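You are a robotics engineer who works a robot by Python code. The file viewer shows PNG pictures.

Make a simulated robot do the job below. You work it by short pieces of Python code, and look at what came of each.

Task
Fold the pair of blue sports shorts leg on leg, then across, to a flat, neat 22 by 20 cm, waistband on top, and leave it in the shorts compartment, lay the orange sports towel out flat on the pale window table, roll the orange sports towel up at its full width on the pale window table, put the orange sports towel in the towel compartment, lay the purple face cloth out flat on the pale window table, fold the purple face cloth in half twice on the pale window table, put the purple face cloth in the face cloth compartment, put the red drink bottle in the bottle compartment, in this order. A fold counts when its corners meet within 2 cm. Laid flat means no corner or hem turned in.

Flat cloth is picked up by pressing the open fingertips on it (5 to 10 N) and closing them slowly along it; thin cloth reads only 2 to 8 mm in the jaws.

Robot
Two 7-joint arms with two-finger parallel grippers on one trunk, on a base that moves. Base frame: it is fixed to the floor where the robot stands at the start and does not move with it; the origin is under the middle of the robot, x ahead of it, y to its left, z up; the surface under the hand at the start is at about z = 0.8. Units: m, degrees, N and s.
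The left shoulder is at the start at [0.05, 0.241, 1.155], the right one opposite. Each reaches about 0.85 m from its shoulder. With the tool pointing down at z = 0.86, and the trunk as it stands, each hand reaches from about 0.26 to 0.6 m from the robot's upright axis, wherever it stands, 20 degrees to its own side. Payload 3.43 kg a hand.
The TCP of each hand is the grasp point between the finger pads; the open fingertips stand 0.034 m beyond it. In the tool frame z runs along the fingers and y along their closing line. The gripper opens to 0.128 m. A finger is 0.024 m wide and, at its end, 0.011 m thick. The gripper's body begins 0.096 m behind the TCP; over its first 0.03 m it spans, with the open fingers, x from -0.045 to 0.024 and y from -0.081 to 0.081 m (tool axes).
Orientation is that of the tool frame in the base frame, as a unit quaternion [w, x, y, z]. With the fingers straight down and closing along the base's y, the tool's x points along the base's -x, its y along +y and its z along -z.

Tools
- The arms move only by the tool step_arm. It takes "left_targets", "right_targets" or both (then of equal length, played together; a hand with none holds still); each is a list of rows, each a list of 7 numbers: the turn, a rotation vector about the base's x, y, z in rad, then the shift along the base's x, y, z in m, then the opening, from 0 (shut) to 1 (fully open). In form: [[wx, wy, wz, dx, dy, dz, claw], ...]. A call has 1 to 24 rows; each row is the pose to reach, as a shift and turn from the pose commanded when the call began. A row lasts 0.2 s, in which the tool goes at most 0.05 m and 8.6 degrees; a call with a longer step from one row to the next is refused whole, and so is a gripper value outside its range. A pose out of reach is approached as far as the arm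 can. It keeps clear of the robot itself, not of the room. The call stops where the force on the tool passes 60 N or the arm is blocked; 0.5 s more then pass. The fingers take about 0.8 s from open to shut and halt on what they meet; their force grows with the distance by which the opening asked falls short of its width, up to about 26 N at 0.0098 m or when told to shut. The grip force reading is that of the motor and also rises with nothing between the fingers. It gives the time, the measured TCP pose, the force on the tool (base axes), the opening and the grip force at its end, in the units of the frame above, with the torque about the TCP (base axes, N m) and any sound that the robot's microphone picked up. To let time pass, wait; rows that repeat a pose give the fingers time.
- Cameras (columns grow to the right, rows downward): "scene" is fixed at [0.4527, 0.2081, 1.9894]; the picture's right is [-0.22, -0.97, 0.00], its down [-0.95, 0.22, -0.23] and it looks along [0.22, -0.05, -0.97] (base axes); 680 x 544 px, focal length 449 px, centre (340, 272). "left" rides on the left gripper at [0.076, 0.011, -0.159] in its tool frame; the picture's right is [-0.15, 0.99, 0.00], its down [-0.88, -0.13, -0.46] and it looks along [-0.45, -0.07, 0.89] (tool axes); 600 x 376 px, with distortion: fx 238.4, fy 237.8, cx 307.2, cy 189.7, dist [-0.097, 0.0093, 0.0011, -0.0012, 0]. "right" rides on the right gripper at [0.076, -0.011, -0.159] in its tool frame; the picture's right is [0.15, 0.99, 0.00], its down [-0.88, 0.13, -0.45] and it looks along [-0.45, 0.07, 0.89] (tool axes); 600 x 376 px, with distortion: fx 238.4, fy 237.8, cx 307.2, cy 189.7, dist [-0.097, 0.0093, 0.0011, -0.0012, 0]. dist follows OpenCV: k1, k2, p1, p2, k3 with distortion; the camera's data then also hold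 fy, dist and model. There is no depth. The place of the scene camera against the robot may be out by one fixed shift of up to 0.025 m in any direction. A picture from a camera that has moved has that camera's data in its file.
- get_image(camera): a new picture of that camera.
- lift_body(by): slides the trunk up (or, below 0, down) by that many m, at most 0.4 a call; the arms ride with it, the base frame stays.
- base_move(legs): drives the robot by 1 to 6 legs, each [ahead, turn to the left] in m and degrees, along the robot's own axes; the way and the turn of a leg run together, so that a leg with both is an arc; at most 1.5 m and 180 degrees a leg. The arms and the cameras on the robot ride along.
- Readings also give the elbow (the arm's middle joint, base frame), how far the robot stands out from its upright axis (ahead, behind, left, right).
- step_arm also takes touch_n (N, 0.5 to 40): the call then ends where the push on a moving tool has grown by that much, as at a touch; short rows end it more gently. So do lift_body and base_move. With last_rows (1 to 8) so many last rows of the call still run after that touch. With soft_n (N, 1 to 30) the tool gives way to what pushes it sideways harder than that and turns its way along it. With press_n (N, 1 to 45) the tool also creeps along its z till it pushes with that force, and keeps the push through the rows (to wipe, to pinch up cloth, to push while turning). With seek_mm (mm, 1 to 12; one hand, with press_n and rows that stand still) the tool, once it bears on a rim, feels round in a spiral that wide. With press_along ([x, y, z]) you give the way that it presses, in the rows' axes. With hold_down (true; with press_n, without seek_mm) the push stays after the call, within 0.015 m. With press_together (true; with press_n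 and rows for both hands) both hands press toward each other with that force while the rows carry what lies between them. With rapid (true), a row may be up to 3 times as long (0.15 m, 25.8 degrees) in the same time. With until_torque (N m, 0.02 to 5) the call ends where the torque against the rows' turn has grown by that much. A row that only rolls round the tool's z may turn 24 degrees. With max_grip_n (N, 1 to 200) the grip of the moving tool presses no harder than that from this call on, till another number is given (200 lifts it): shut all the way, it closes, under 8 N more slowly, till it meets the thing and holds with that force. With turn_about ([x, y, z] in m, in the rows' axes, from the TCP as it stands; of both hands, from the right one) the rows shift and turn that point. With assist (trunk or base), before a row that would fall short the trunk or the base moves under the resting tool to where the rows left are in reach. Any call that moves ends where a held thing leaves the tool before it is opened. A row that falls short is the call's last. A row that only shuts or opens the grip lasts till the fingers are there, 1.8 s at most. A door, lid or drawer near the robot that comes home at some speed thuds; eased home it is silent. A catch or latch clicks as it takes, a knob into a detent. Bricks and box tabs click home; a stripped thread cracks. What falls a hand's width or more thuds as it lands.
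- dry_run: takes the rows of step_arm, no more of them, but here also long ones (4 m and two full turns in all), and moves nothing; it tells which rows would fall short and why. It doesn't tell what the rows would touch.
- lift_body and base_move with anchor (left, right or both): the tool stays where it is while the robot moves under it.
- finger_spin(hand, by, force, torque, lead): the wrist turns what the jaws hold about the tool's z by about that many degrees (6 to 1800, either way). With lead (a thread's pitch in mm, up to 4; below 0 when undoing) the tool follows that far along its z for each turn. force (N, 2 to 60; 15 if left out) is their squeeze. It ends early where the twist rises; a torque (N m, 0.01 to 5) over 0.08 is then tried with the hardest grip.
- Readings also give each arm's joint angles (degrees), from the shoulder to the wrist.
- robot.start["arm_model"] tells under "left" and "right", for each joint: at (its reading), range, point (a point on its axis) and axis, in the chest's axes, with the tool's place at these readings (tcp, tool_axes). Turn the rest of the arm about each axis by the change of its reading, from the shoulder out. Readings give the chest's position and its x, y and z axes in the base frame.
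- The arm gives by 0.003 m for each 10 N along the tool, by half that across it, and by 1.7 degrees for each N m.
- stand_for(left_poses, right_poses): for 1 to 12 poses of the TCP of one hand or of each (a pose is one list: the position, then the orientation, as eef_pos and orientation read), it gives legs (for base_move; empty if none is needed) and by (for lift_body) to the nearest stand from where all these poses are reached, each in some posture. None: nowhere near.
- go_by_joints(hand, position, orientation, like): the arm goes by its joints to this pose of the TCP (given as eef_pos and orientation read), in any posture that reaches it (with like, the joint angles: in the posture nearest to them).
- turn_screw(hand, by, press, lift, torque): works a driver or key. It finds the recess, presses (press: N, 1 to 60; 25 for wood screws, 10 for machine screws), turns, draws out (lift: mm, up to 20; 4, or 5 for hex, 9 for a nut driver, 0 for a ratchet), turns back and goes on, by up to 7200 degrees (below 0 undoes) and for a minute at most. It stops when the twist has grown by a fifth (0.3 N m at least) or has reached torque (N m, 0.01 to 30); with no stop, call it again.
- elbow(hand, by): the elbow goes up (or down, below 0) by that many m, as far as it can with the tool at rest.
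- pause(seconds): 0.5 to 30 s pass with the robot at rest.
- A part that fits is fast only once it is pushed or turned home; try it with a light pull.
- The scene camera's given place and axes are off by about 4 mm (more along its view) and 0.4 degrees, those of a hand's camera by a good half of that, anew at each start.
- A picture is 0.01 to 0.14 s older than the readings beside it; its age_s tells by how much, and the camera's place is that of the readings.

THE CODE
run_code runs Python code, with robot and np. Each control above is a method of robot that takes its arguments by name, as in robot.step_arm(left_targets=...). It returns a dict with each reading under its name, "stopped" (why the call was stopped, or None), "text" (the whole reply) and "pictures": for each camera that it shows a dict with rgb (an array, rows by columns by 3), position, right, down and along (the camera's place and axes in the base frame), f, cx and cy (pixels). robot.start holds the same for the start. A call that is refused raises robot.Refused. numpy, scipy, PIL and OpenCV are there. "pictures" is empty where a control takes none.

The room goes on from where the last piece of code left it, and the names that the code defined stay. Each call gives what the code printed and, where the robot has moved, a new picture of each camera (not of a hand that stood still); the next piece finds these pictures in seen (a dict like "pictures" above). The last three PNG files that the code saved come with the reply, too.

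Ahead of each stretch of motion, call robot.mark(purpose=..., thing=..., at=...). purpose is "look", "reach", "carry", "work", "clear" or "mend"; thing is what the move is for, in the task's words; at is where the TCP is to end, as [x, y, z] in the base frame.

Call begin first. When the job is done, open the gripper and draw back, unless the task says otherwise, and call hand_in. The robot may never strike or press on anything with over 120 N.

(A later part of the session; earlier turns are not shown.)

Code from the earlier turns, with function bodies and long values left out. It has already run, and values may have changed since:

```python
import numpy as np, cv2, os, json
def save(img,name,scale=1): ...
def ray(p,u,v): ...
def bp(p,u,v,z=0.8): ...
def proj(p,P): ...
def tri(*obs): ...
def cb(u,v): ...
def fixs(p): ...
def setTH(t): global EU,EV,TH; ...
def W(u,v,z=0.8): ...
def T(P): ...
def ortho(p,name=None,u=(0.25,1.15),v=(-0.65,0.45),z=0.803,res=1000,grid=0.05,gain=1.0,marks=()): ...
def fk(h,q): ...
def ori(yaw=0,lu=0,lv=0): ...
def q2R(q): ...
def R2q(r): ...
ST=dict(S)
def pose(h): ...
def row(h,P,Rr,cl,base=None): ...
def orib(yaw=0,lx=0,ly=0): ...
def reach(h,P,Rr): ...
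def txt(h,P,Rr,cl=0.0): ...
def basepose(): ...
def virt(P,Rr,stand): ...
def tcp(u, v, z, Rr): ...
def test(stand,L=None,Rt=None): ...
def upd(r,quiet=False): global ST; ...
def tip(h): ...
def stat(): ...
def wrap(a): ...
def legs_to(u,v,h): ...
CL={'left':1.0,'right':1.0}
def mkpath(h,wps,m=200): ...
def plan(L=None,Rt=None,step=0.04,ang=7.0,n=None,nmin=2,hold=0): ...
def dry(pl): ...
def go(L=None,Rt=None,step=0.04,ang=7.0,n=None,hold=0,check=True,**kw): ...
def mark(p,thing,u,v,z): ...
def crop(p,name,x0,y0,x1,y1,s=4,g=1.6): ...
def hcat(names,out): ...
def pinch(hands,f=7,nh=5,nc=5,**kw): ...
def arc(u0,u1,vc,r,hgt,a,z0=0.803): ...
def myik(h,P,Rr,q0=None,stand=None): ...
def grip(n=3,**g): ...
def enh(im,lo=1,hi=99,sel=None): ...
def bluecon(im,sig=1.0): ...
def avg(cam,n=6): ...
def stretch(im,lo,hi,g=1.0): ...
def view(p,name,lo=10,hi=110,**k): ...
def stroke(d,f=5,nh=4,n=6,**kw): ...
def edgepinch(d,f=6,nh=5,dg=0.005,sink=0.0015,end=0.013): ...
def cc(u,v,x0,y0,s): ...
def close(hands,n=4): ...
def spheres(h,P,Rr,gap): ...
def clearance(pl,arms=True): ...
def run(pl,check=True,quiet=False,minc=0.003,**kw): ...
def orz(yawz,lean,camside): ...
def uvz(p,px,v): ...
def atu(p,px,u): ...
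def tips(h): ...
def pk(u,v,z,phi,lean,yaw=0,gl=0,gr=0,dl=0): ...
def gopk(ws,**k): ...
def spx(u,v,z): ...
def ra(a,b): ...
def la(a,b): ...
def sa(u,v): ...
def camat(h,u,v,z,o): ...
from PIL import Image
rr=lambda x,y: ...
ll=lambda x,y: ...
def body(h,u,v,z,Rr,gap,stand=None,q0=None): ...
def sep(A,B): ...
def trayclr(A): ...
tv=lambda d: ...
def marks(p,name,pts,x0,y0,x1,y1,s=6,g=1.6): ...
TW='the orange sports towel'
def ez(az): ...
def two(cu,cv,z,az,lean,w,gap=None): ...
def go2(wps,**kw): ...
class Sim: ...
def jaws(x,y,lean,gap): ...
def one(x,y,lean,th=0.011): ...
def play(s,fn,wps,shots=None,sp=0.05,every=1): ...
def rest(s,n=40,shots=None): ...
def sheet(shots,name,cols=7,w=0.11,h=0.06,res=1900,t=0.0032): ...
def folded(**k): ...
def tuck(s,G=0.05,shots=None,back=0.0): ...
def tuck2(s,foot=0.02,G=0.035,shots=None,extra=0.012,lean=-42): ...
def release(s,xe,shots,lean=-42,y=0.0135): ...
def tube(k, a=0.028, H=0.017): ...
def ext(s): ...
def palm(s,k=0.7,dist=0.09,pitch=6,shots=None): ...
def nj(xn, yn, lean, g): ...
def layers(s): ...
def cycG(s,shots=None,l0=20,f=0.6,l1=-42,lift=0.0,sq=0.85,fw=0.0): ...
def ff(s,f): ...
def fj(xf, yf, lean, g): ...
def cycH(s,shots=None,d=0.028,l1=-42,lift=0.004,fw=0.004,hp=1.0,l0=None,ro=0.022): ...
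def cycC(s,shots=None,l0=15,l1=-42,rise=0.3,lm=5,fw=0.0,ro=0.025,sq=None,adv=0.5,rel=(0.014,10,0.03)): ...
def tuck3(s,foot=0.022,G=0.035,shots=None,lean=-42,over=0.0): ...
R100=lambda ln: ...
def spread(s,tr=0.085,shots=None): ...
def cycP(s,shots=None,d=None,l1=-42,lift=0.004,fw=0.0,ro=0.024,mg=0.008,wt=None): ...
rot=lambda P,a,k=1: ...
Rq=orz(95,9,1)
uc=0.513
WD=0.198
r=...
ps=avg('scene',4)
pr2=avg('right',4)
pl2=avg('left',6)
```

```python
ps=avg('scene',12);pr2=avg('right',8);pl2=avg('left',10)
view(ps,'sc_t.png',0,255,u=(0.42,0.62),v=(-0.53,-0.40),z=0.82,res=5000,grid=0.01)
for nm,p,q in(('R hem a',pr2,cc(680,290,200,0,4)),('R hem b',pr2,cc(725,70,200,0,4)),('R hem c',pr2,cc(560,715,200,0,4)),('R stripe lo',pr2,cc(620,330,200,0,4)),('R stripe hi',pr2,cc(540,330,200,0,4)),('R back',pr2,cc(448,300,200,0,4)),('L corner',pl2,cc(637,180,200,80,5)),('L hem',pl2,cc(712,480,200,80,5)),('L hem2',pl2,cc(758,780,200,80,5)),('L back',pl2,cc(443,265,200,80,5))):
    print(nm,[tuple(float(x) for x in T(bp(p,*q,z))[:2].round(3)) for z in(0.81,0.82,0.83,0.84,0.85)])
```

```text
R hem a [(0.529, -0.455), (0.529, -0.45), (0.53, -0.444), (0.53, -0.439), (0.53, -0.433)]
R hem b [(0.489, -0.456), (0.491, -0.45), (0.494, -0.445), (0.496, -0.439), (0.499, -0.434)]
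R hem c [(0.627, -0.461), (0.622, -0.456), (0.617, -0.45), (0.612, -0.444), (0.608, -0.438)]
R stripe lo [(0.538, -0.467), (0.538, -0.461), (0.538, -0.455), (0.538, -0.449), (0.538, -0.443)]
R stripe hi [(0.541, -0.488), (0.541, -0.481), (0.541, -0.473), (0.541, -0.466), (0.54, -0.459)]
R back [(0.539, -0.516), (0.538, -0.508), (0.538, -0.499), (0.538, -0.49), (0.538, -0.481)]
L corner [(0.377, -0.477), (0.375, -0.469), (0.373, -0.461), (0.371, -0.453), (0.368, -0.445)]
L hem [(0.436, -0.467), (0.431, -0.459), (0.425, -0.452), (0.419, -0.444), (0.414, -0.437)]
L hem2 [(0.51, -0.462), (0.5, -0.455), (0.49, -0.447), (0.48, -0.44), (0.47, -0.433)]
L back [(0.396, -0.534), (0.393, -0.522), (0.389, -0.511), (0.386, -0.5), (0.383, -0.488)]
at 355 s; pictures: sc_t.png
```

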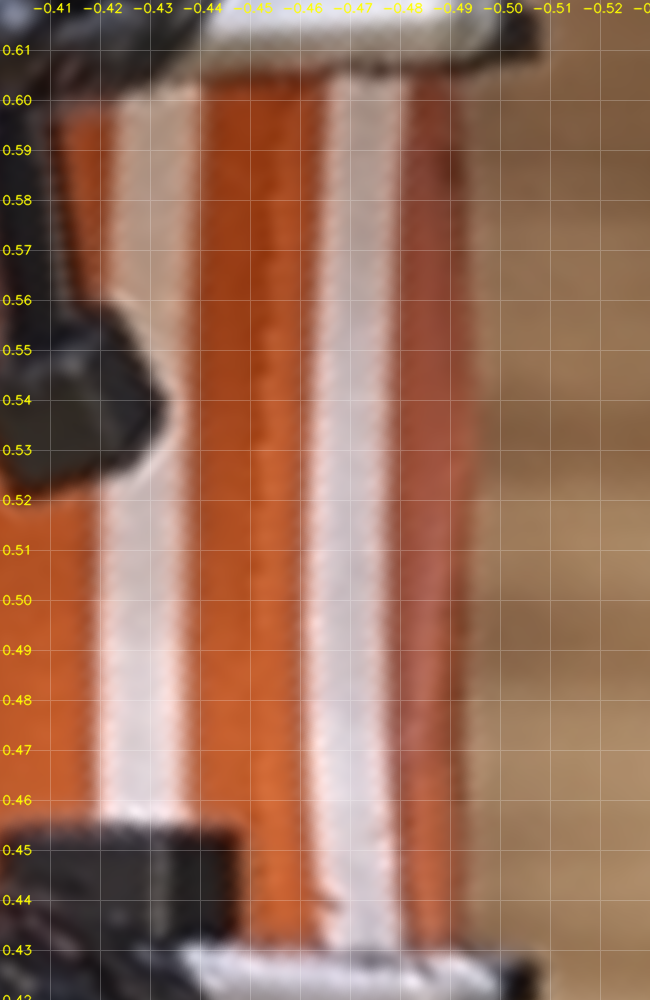

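```python
r=go2([(uc,-0.457,0.846,90,-44,WD+0.002),(uc,-0.443,0.839,90,-45,WD+0.002)],step=0.012)
ps=avg('scene',6);pr2=avg('right',4);pl2=avg('left',8)
view(ps,'sc_t.png',0,255,u=(0.36,0.67),v=(-0.53,-0.33),z=0.82,res=3000,grid=0.02)
crop(pl2,'l.png',220,80,400,240,5,1.8)
crop(pr2,'r.png',220,0,400,220,4,1.5)
```

```text
t=356.3 base [ 0.5065 -0.8399] 90.0 chestz 1.1534
   left tip [ 0.4126 -0.4429  0.8391] gap 0.0036 gf 26.0 F [ 0.7 -0.9 -0.1] q [  82   10 -100   50  121 -110  -47]
   right tip [ 0.6131 -0.4421  0.8391] gap 0.0039 gf 25.8 F [-0.2  0.7  1.5] q [  86   10 -111   52  -50  106  -50]
at 356 s; pictures: scene, right, left, sc_t.png, l.png, r.png
```

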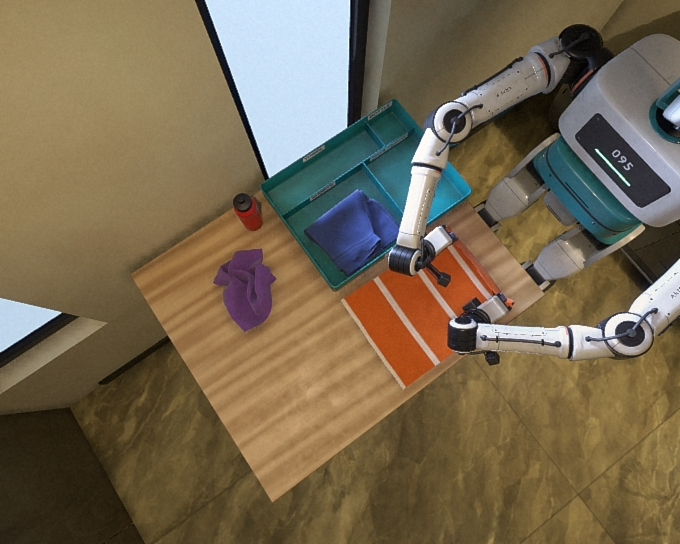

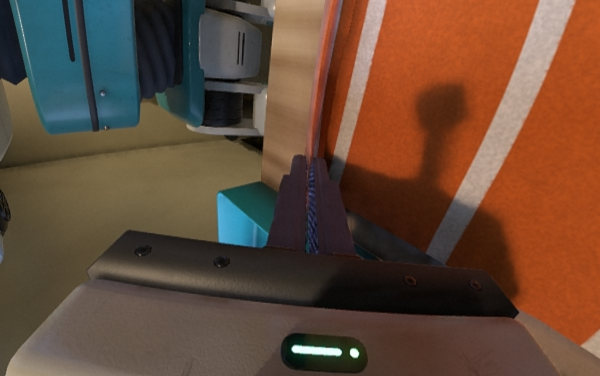

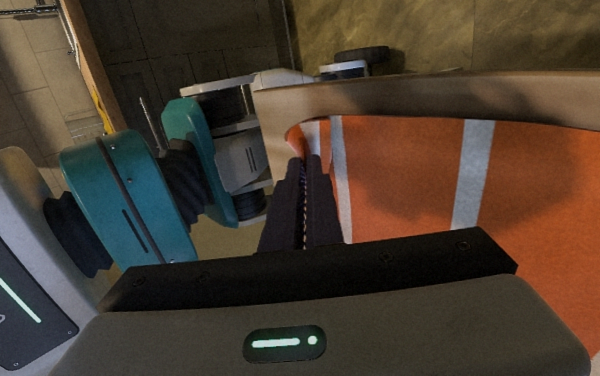

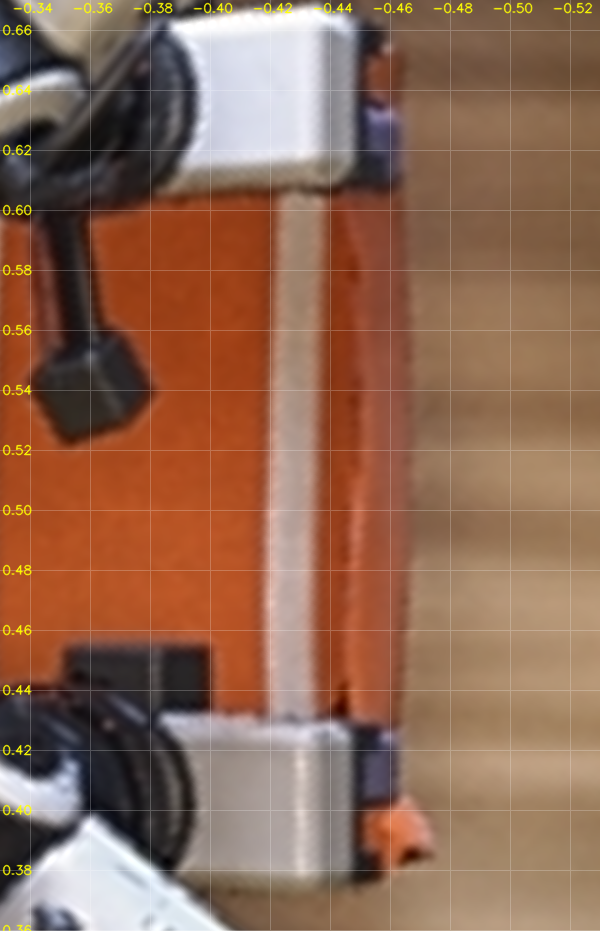

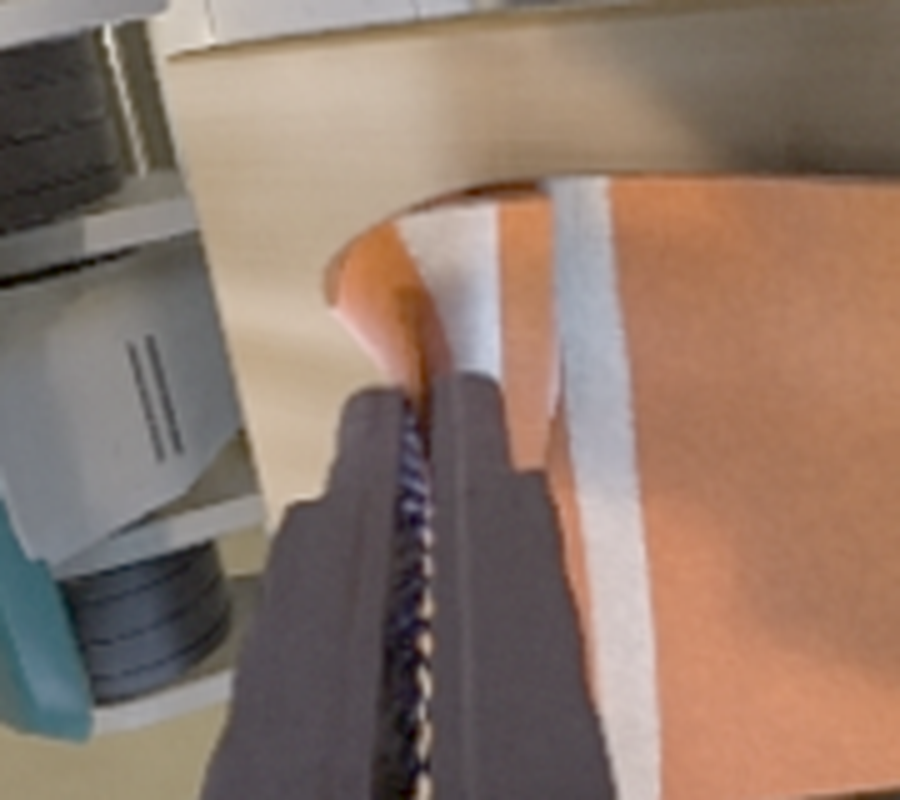

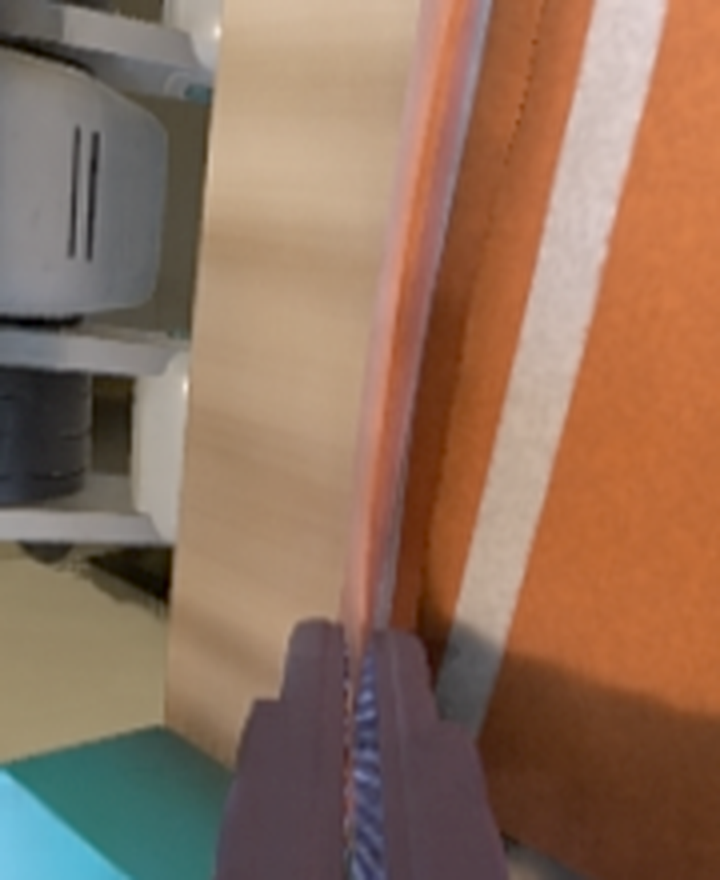

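```python
def rel2(v,z,lean,g0,g1,w,dv=0.002):
    """open to g1, the far finger keeping its height; then draw away forward and up"""
    l=np.radians(-lean);d=(g1-g0)/2;rows={}
    for h in('left','right'):
        D=EV*(dv)+np.array([0,0,d*np.sin(l)])
        rows[h+'_targets']=[[0,0,0,*map(float,D*k),float(g/0.128)] for k,g in((0.6,max(0.013,(g0+g1)/2)),(1,g1),(1,g1))];CL[h]=g1/0.128
    return upd(robot.step_arm(**rows),quiet=True)
r=go2([(uc,-0.433,0.828,90,-45,WD+0.002),(uc,-0.423,0.8145,90,-44,WD+0.002)],step=0.008)
ps=avg('scene',3);view(ps,'a.png',0,255,u=(0.36,0.67),v=(-0.53,-0.33),z=0.81,res=2500,grid=0.02)
r=rel2(-0.423,0.8145,-44,0.004,0.024,WD)
r=go2([(uc,-0.408,0.827,90,-35,WD,0.03),(uc,-0.403,0.85,90,-18,WD-0.005,0.04),(uc,-0.435,0.852,90,6,0.18,0.04)],step=0.02)
ps=avg('scene',6);pr2=avg('right',4);pl2=avg('left',8)
view(ps,'sc_t.png',0,255,u=(0.36,0.67),v=(-0.53,-0.33),z=0.81,res=2500,grid=0.02)
Image.fromarray(np.hstack([np.array(Image.open('a.png')),np.array(Image.open('sc_t.png'))])).save('sc_t.png')
crop(pl2,'l.png',220,70,400,250,5,1.8)
crop(pr2,'r.png',220,0,400,230,4,1.5)
```

```text
t=357.5 base [ 0.5065 -0.8399] 90.0 chestz 1.1534
   left tip [ 0.4132 -0.4239  0.8153] gap 0.0036 gf 26.5 F [-0.7 -1.6  5. ] q [  79    4 -101   37  118 -111  -55]
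   right tip [ 0.6128 -0.4241  0.815 ] gap 0.0039 gf 25.9 F [-0.3 -0.9  3.4] q [  82    4 -112   39  -53  108  -56]
t=360.4 base [ 0.5065 -0.8399] 90.0 chestz 1.1543
   left tip [ 0.4233 -0.4354  0.8526] gap 0.0396 gf 0.0 F [-1.9  1.1 -1.3] q [  98   29 -106  115   86  -76   -4]
   right tip [ 0.6023 -0.436   0.8519] gap 0.0390 gf 0.1 F [-1.9 -0.5  0.4] q [ 111   26 -119  116  -88   64   -4]
at 360 s; pictures: scene, right, left, sc_t.png, l.png, r.png
```

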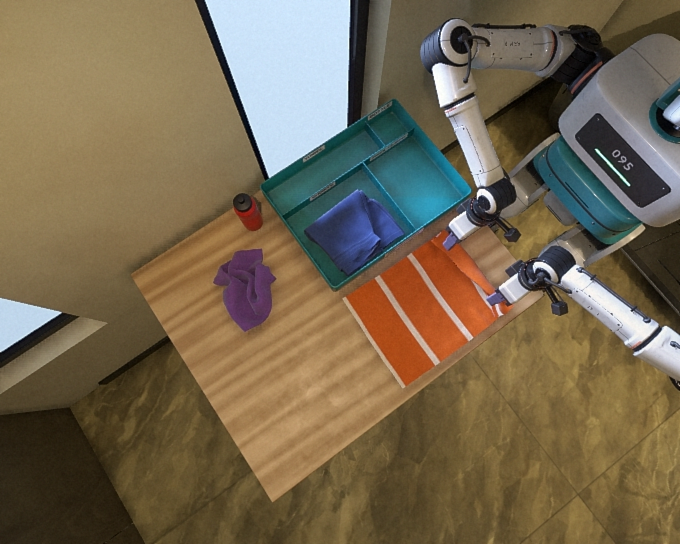

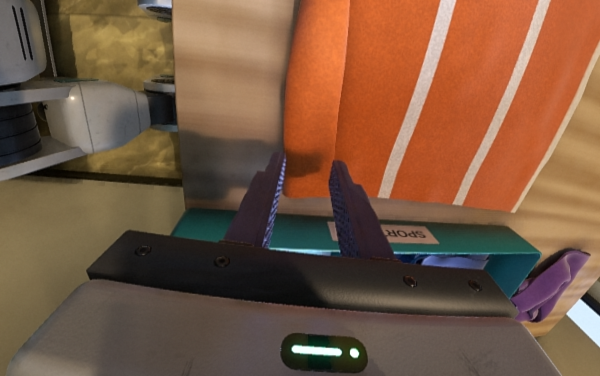

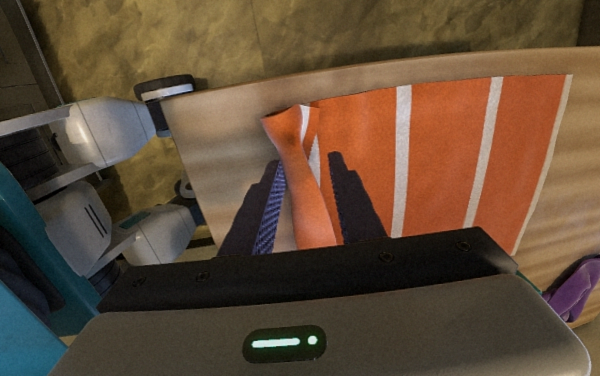

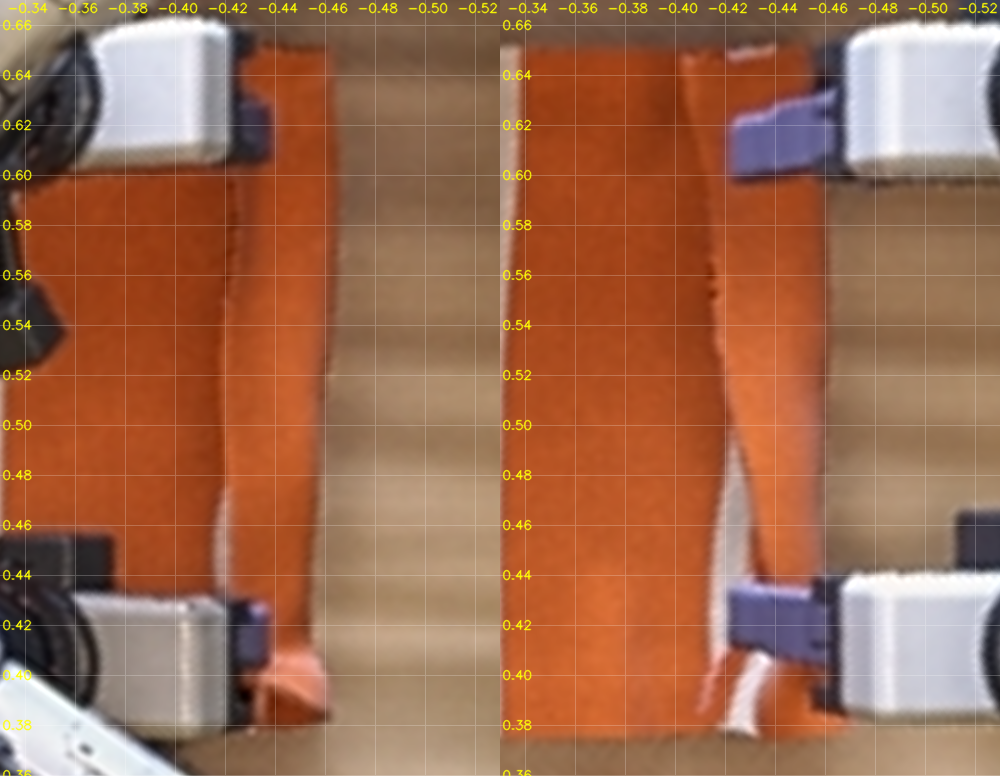

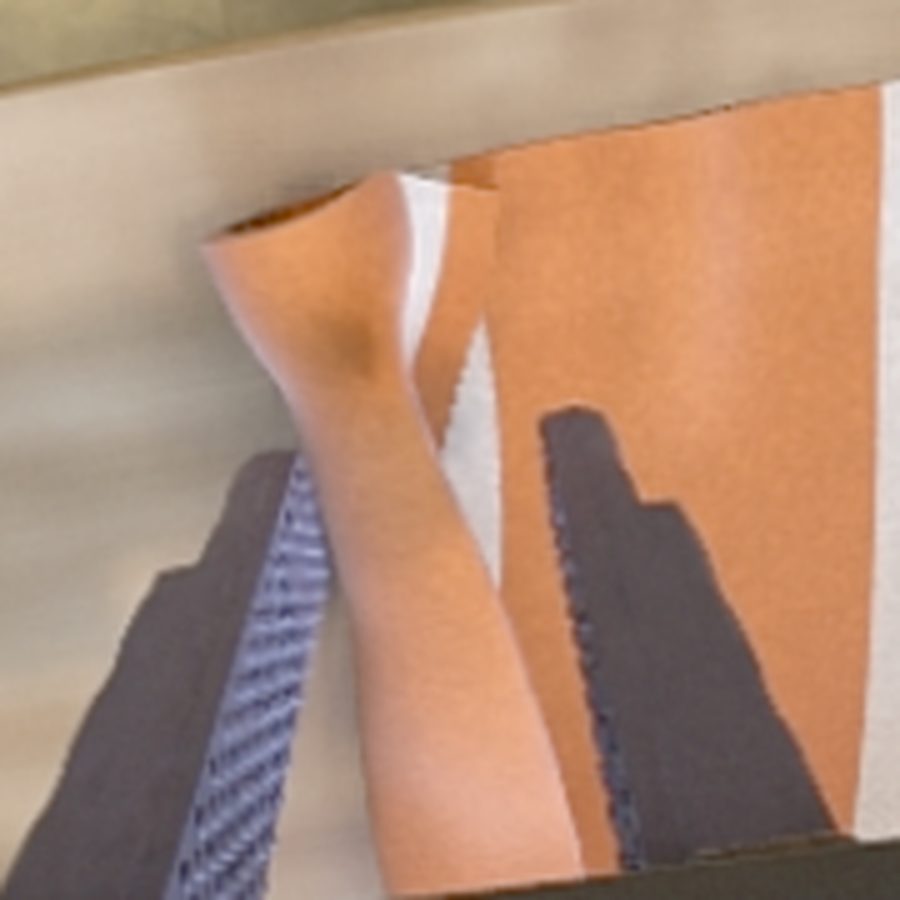

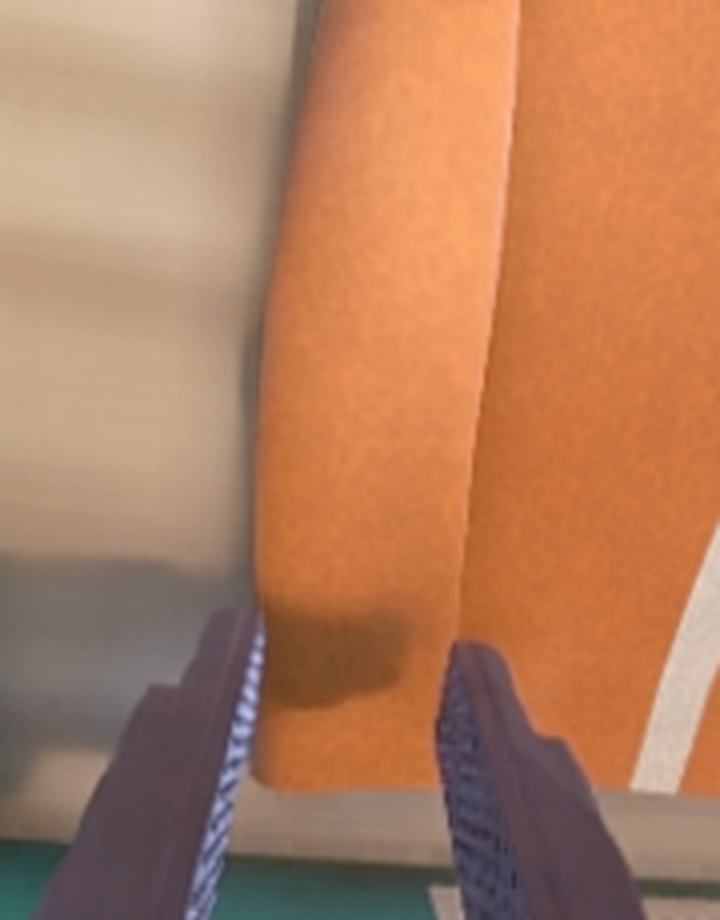

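```python
mark('mend',TW,0.397,-0.41,0.84)
O=lambda ln:orz(90,ln,1)
r=go([(0.402,-0.443,0.845,O(2),0.05),(0.395,-0.444,0.8205,O(0),0.05)],None,step=0.015)
pl2=avg('left',6);crop(pl2,'l0.png',220,70,400,250,4,1.8)
r=upd(robot.step_arm(left_targets=[[0,0,0,0,0,0,float(g/0.128)] for g in(0.038,0.026,0.014,0,0)]));CL['left']=0.
pl2=avg('left',6);crop(pl2,'l1.png',220,70,400,250,4,1.8)
if ST['left_finger_gap']>0.002:
    r=go([(0.395,-0.443,0.835,O(-20),None),(0.395,-0.436,0.837,O(-43),None)],None,step=0.012)
    pl2=avg('left',6);crop(pl2,'l2.png',220,70,400,250,4,1.8)
```

```text
t=361.7 base [ 0.5065 -0.8399] 90.0 chestz 1.1531
   left tip [ 0.3944 -0.4433  0.8207] gap 0.0498 gf 0.0 F [-0.5 -0.1 -0.4] q [  96   33 -108  112   89  -74  -11]
   right tip [ 0.6023 -0.4359  0.852 ] gap 0.0390 gf 0.1 F [-2.2 -1.   0.8] q [ 111   26 -119  116  -87   64   -4]
t=363.8 base [ 0.5065 -0.8399] 90.0 chestz 1.1531
   left tip [ 0.3944 -0.4433  0.8199] gap 0.0060 gf 13.6 F [-1.5 -0.2  0.1] q [  96   33 -108  112   88  -74  -11]
   right tip [ 0.6024 -0.4358  0.8519] gap 0.0390 gf 0.1 F [-2.2 -1.   0.7] q [ 111   26 -119  116  -87   64   -4]
t=365.6 base [ 0.5065 -0.8399] 90.0 chestz 1.1528
   left tip [ 0.3953 -0.4359  0.8371] gap 0.0054 gf 25.9 F [-1.1 -1.2  0.5] q [  84   12 -104   53  122 -107  -49]
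   right tip [ 0.6024 -0.4357  0.8519] gap 0.0390 gf 0.0 F [-2.2 -1.5  0.6] q [ 111   26 -119  116  -87   64   -4]
at 366 s; pictures: scene, left, l0.png, l1.png, l2.png
```

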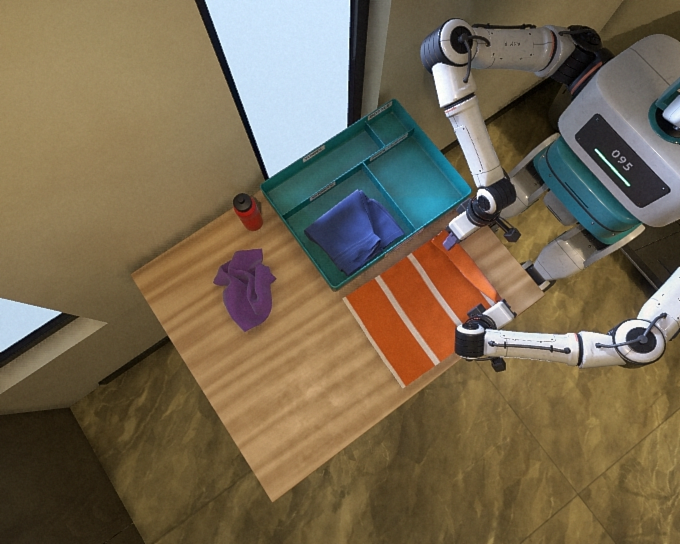

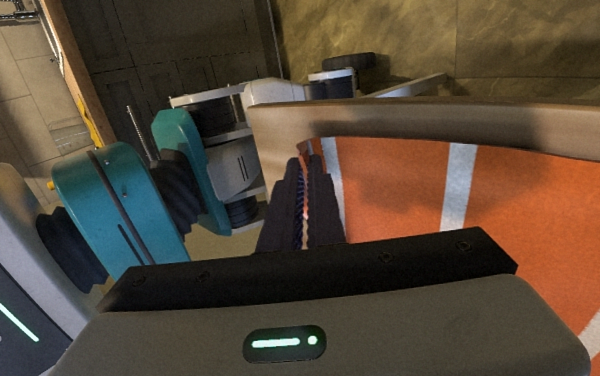

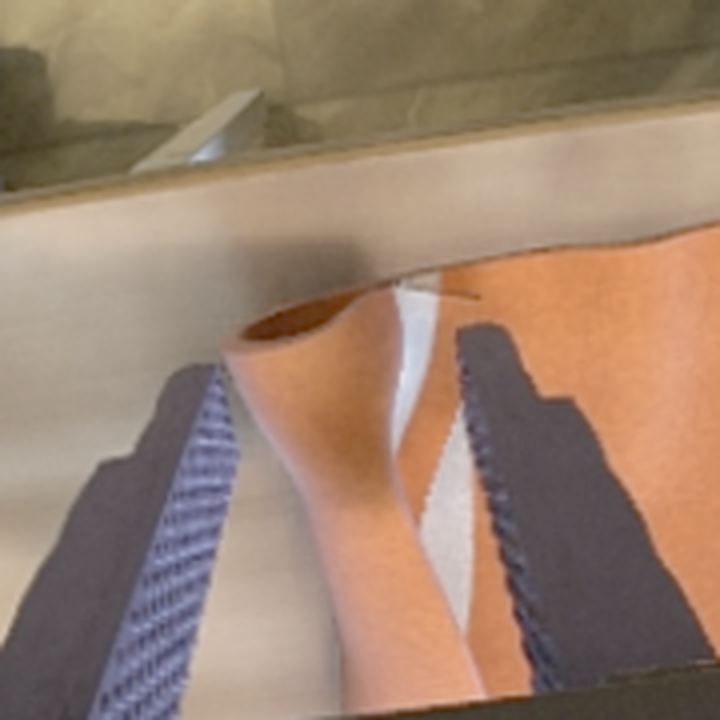

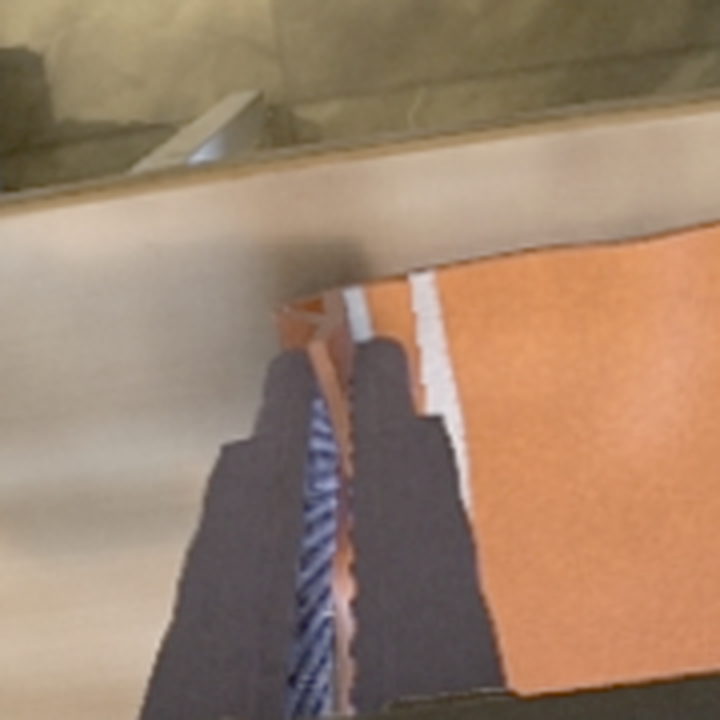

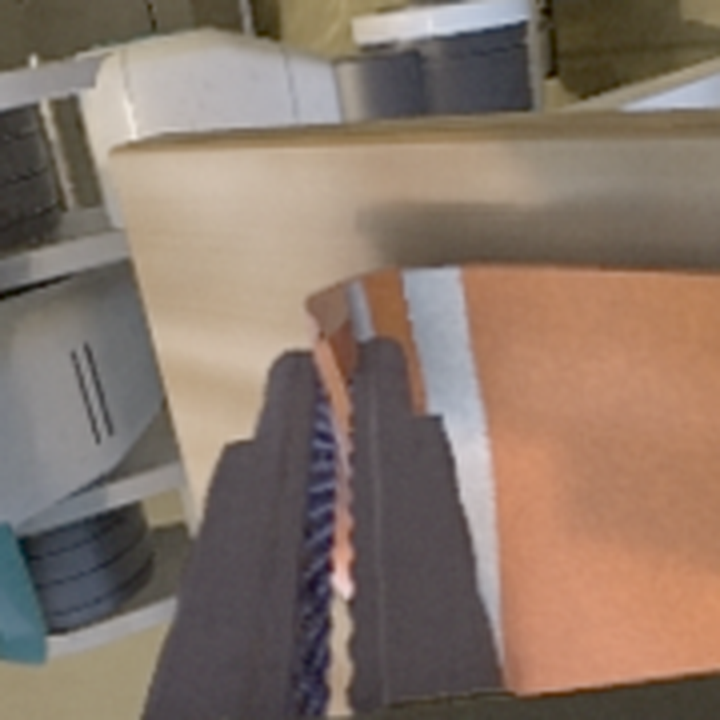

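```python
r=go([(0.394,-0.445,0.832,O(-45),None),(0.394,-0.441,0.826,O(-45),None),(0.394,-0.43,0.8205,O(-45),None),(0.394,-0.421,0.8145,O(-44),None)],None,step=0.007)
pl2=avg('left',6);crop(pl2,'l0.png',220,70,400,250,4,1.8)
D=EV*0.002+np.array([0,0,0.01*np.sin(np.radians(44))])
r=upd(robot.step_arm(left_targets=[[0,0,0,*map(float,D*k),float(g/0.128)] for k,g in((0.6,0.014),(1,0.024),(1,0.024))]),quiet=True);CL['left']=0.024/0.128
r=go([(0.394,-0.406,0.826,O(-36),0.03),(0.397,-0.401,0.85,O(-18),0.04),(0.408,-0.44,0.85,O(8),0.04)],[(0.606,-0.437,0.852,O(7),None),(0.612,-0.44,0.851,O(8),None),(0.618,-0.445,0.85,O(8),0.04)],step=0.02)
ps=avg('scene',6);pr2=avg('right',4);pl2=avg('left',8)
view(ps,'sc_t.png',0,255,u=(0.36,0.67),v=(-0.53,-0.30),z=0.81,res=3000,grid=0.02)
crop(pl2,'l.png',220,70,400,250,4,1.8)
```

```text
t=367.1 base [ 0.5065 -0.8399] 90.0 chestz 1.1529
   left tip [ 0.3946 -0.4218  0.8152] gap 0.0054 gf 25.9 F [-0.2 -2.3  3.9] q [  80    6 -104   40  120 -110  -56]
   right tip [ 0.6024 -0.4359  0.852 ] gap 0.0390 gf 0.0 F [-2.1 -1.5  0.5] q [ 111   26 -119  116  -87   64   -4]
t=370.0 base [ 0.5065 -0.8399] 90.0 chestz 1.1539
   left tip [ 0.4081 -0.4395  0.8499] gap 0.0402 gf 0.1 F [-1.4  0.7 -0.9] q [ 102   32 -110  120   83  -73   -2]
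   right tip [ 0.6181 -0.4439  0.85  ] gap 0.0390 gf 0.0 F [-0.9  0.3 -1.2] q [ 112   29 -121  121  -92   63    0]
at 370 s; pictures: scene, right, left, l0.png, sc_t.png, l.png
```

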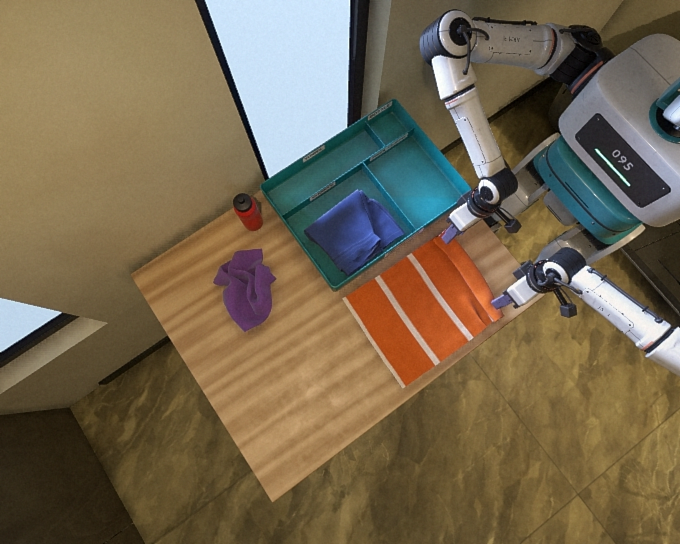

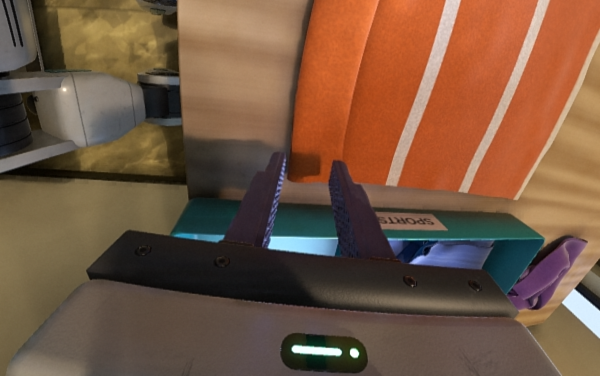

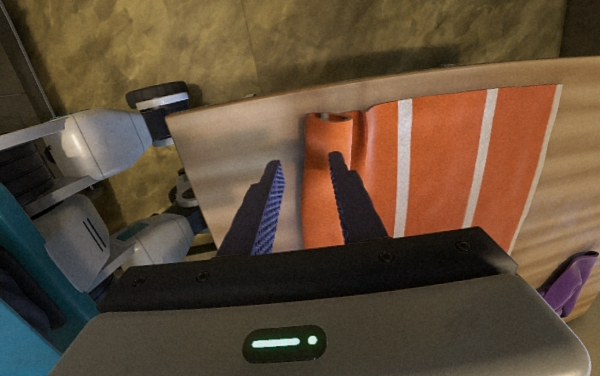

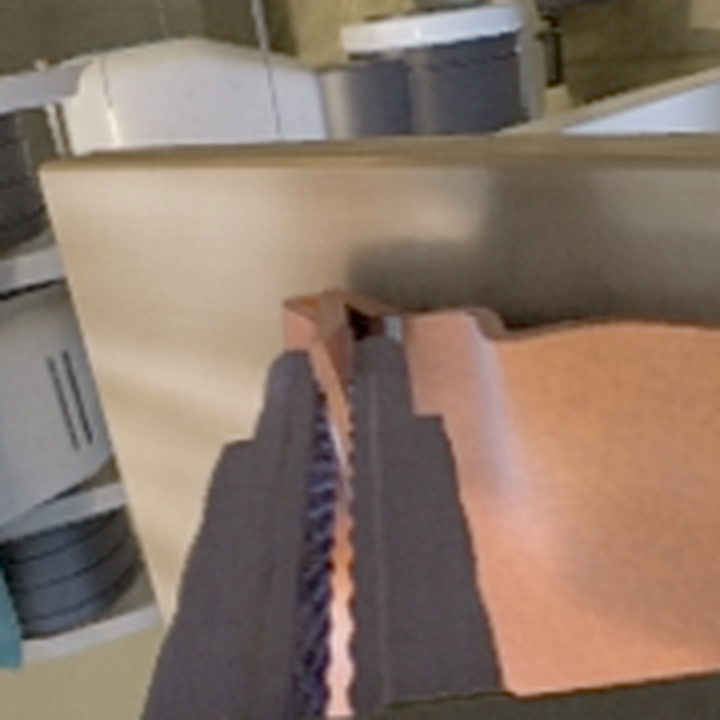

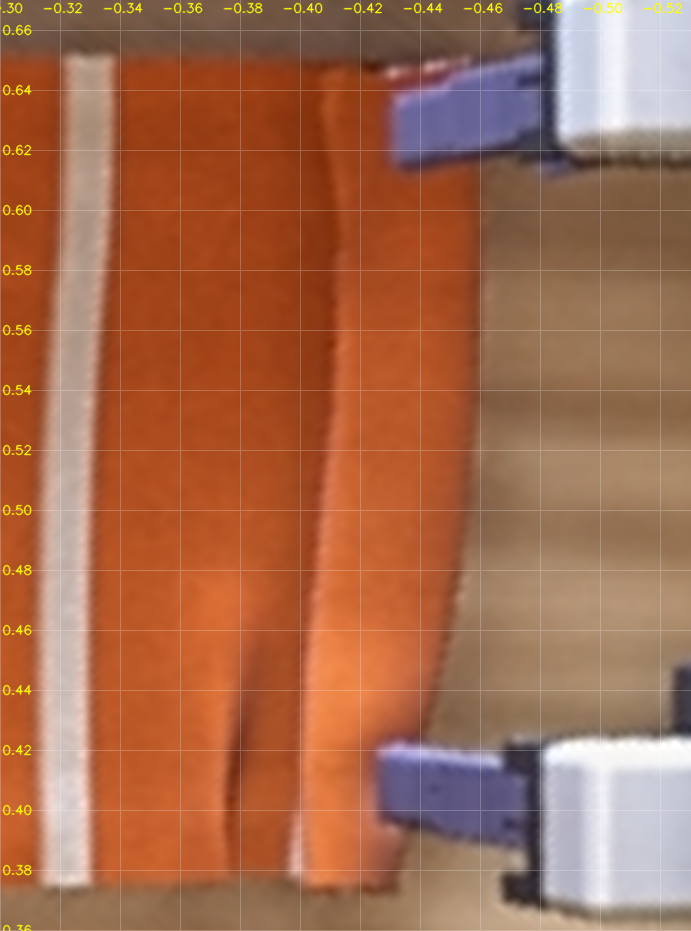

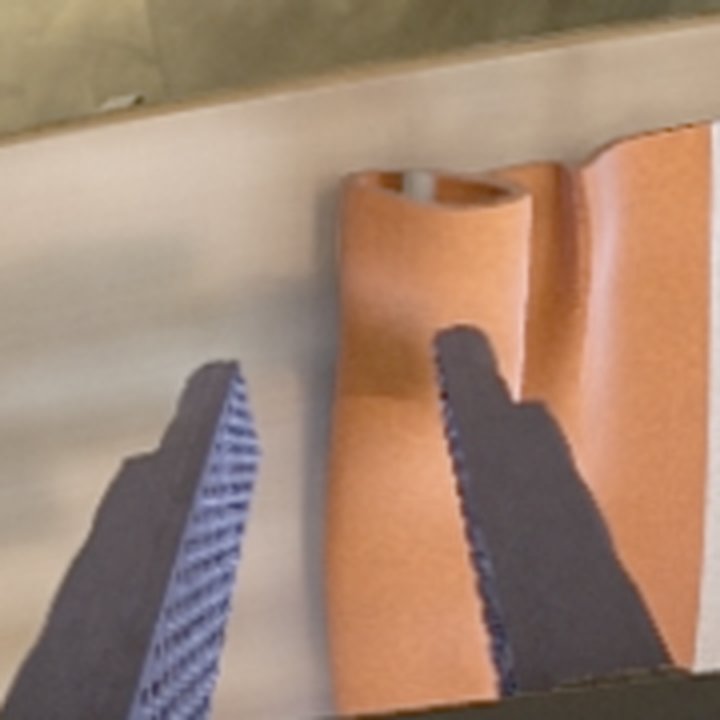

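```python
mark('work',TW,uc,-0.41,0.845)
uL,uR=0.409,0.617
r=go([(uL,-0.430,0.835,O(8),0.034),(uL,-0.429,0.81,O(8),0.034)],[(uR,-0.448,0.835,O(8),0.034),(uR,-0.448,0.81,O(8),0.034)],step=0.015)
r=edgepinch({'left':(0,1),'right':(0,1)},f=6,nh=3,sink=0.0,end=0.016)
pr2=avg('right',4);pl2=avg('left',6)
crop(pl2,'l.png',220,70,400,250,4,1.8);crop(pr2,'r.png',220,0,400,230,4,1.5)
```

```text
t=371.0 base [ 0.5065 -0.8399] 90.0 chestz 1.154
   left tip [ 0.4096 -0.4297  0.8111] gap 0.0345 gf 0.3 F [-0.4  1.2  2.2] q [  97   30 -112  116   79  -70   -2]
   right tip [ 0.617  -0.4491  0.81  ] gap 0.0339 gf 0.1 F [-0.1 -1.4  1.3] q [ 107   27 -124  120  -99   61    3]
t=373.6 base [ 0.5065 -0.8399] 90.0 chestz 1.1539
   left tip [ 0.4102 -0.4174  0.8104] gap 0.0069 gf 17.3 F [ 0.2 -2.2  7.1] q [  96   30 -112  113   80  -70   -5]
   right tip [ 0.6162 -0.4369  0.8091] gap 0.0069 gf 16.9 F [-2.4 -4.7  6.4] q [ 106   27 -123  118  -98   60    0]
at 374 s; pictures: scene, right, left, l.png, r.png
```

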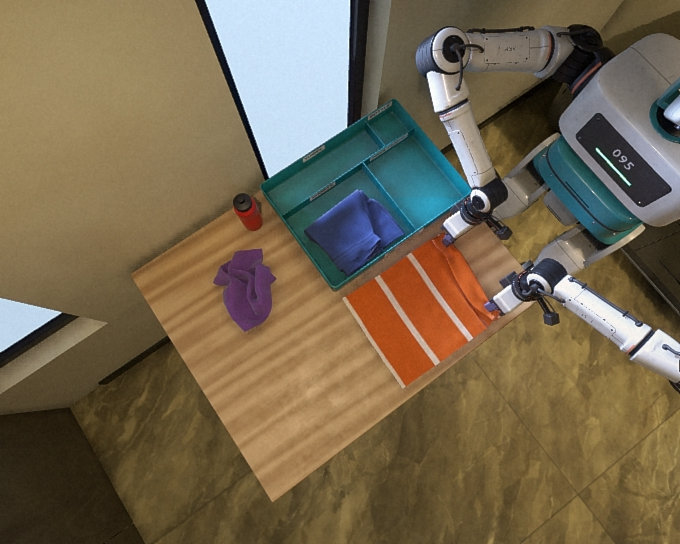

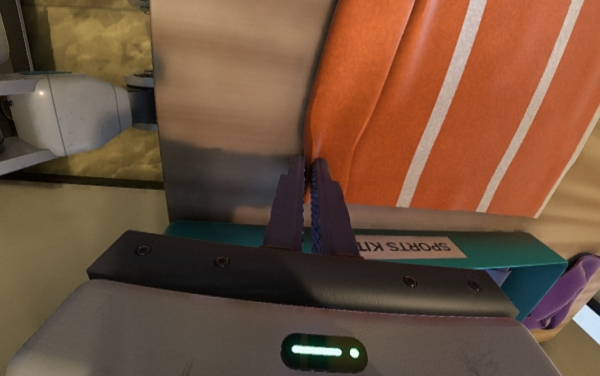

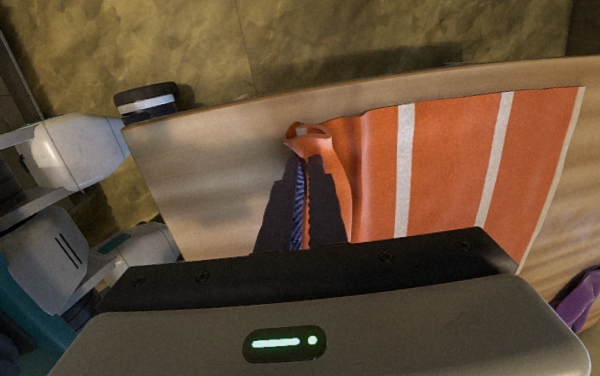

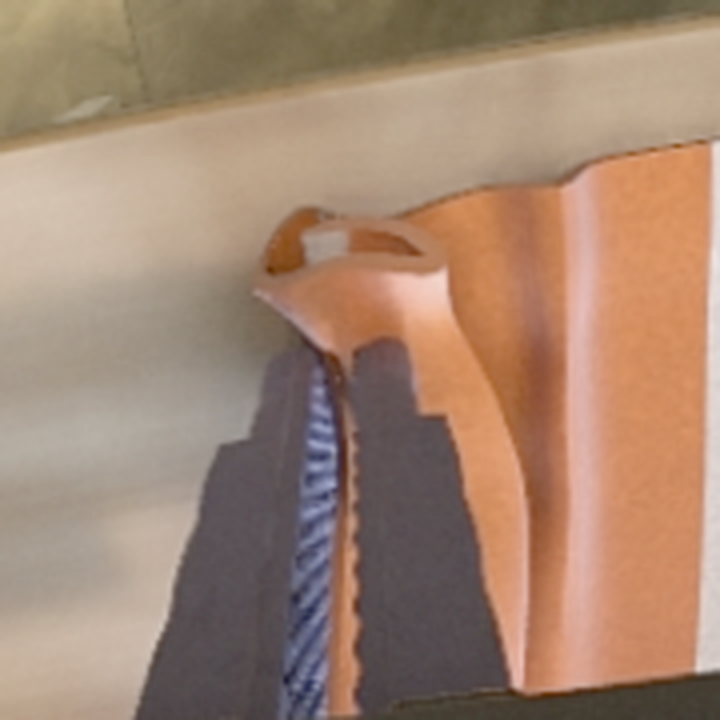

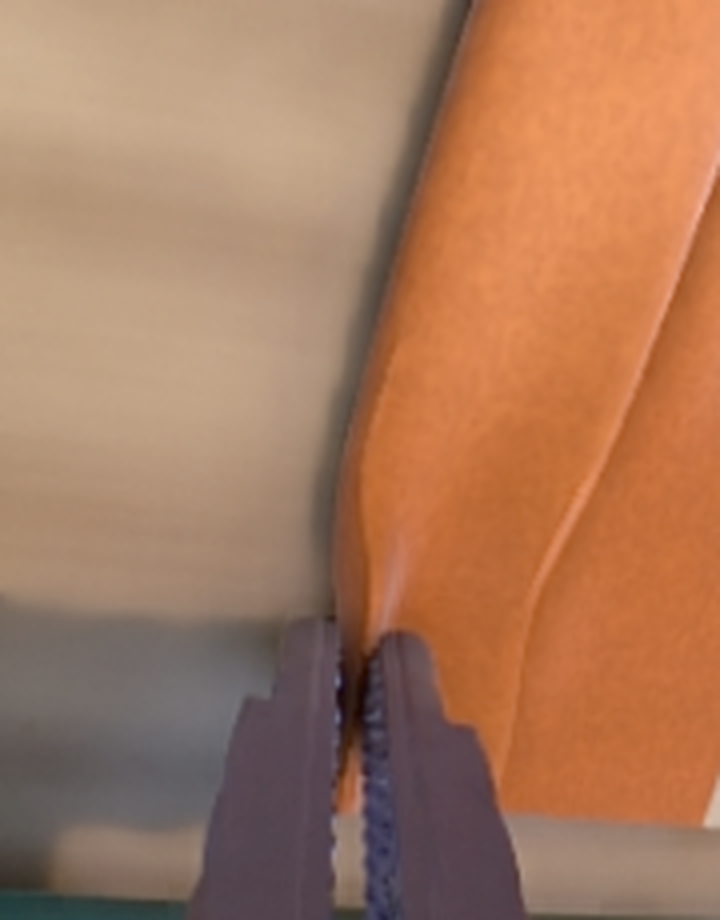

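```python
WD=0.209
r=go2([(uc,-0.445,0.828,90,-2,WD),(uc,-0.475,0.838,90,-22,WD+0.002),(uc,-0.466,0.843,90,-36,WD+0.002),(uc,-0.452,0.841,90,-44,WD+0.002)],step=0.015)
ps=avg('scene',4);pr2=avg('right',4);pl2=avg('left',6)
view(ps,'sc_t.png',0,255,u=(0.33,0.70),v=(-0.55,-0.1),z=0.805,res=2000,grid=0.05)
crop(pl2,'l.png',220,70,400,250,4,1.8);crop(pr2,'r.png',220,0,400,230,4,1.5)
```

```text
t=376.0 base [ 0.5065 -0.8399] 90.0 chestz 1.1508
   left tip [ 0.4074 -0.4512  0.8384] gap 0.0042 gf 25.7 F [ 2.2 -1.7  0.8] q [  84   12 -105   57  125 -106  -46]
   right tip [ 0.6183 -0.4516  0.8395] gap 0.0060 gf 14.0 F [-1.5  1.2  2.2] q [  89   12 -115   58  -48  102  -49]
at 376 s; pictures: scene, right, left, sc_t.png, l.png, r.png
```

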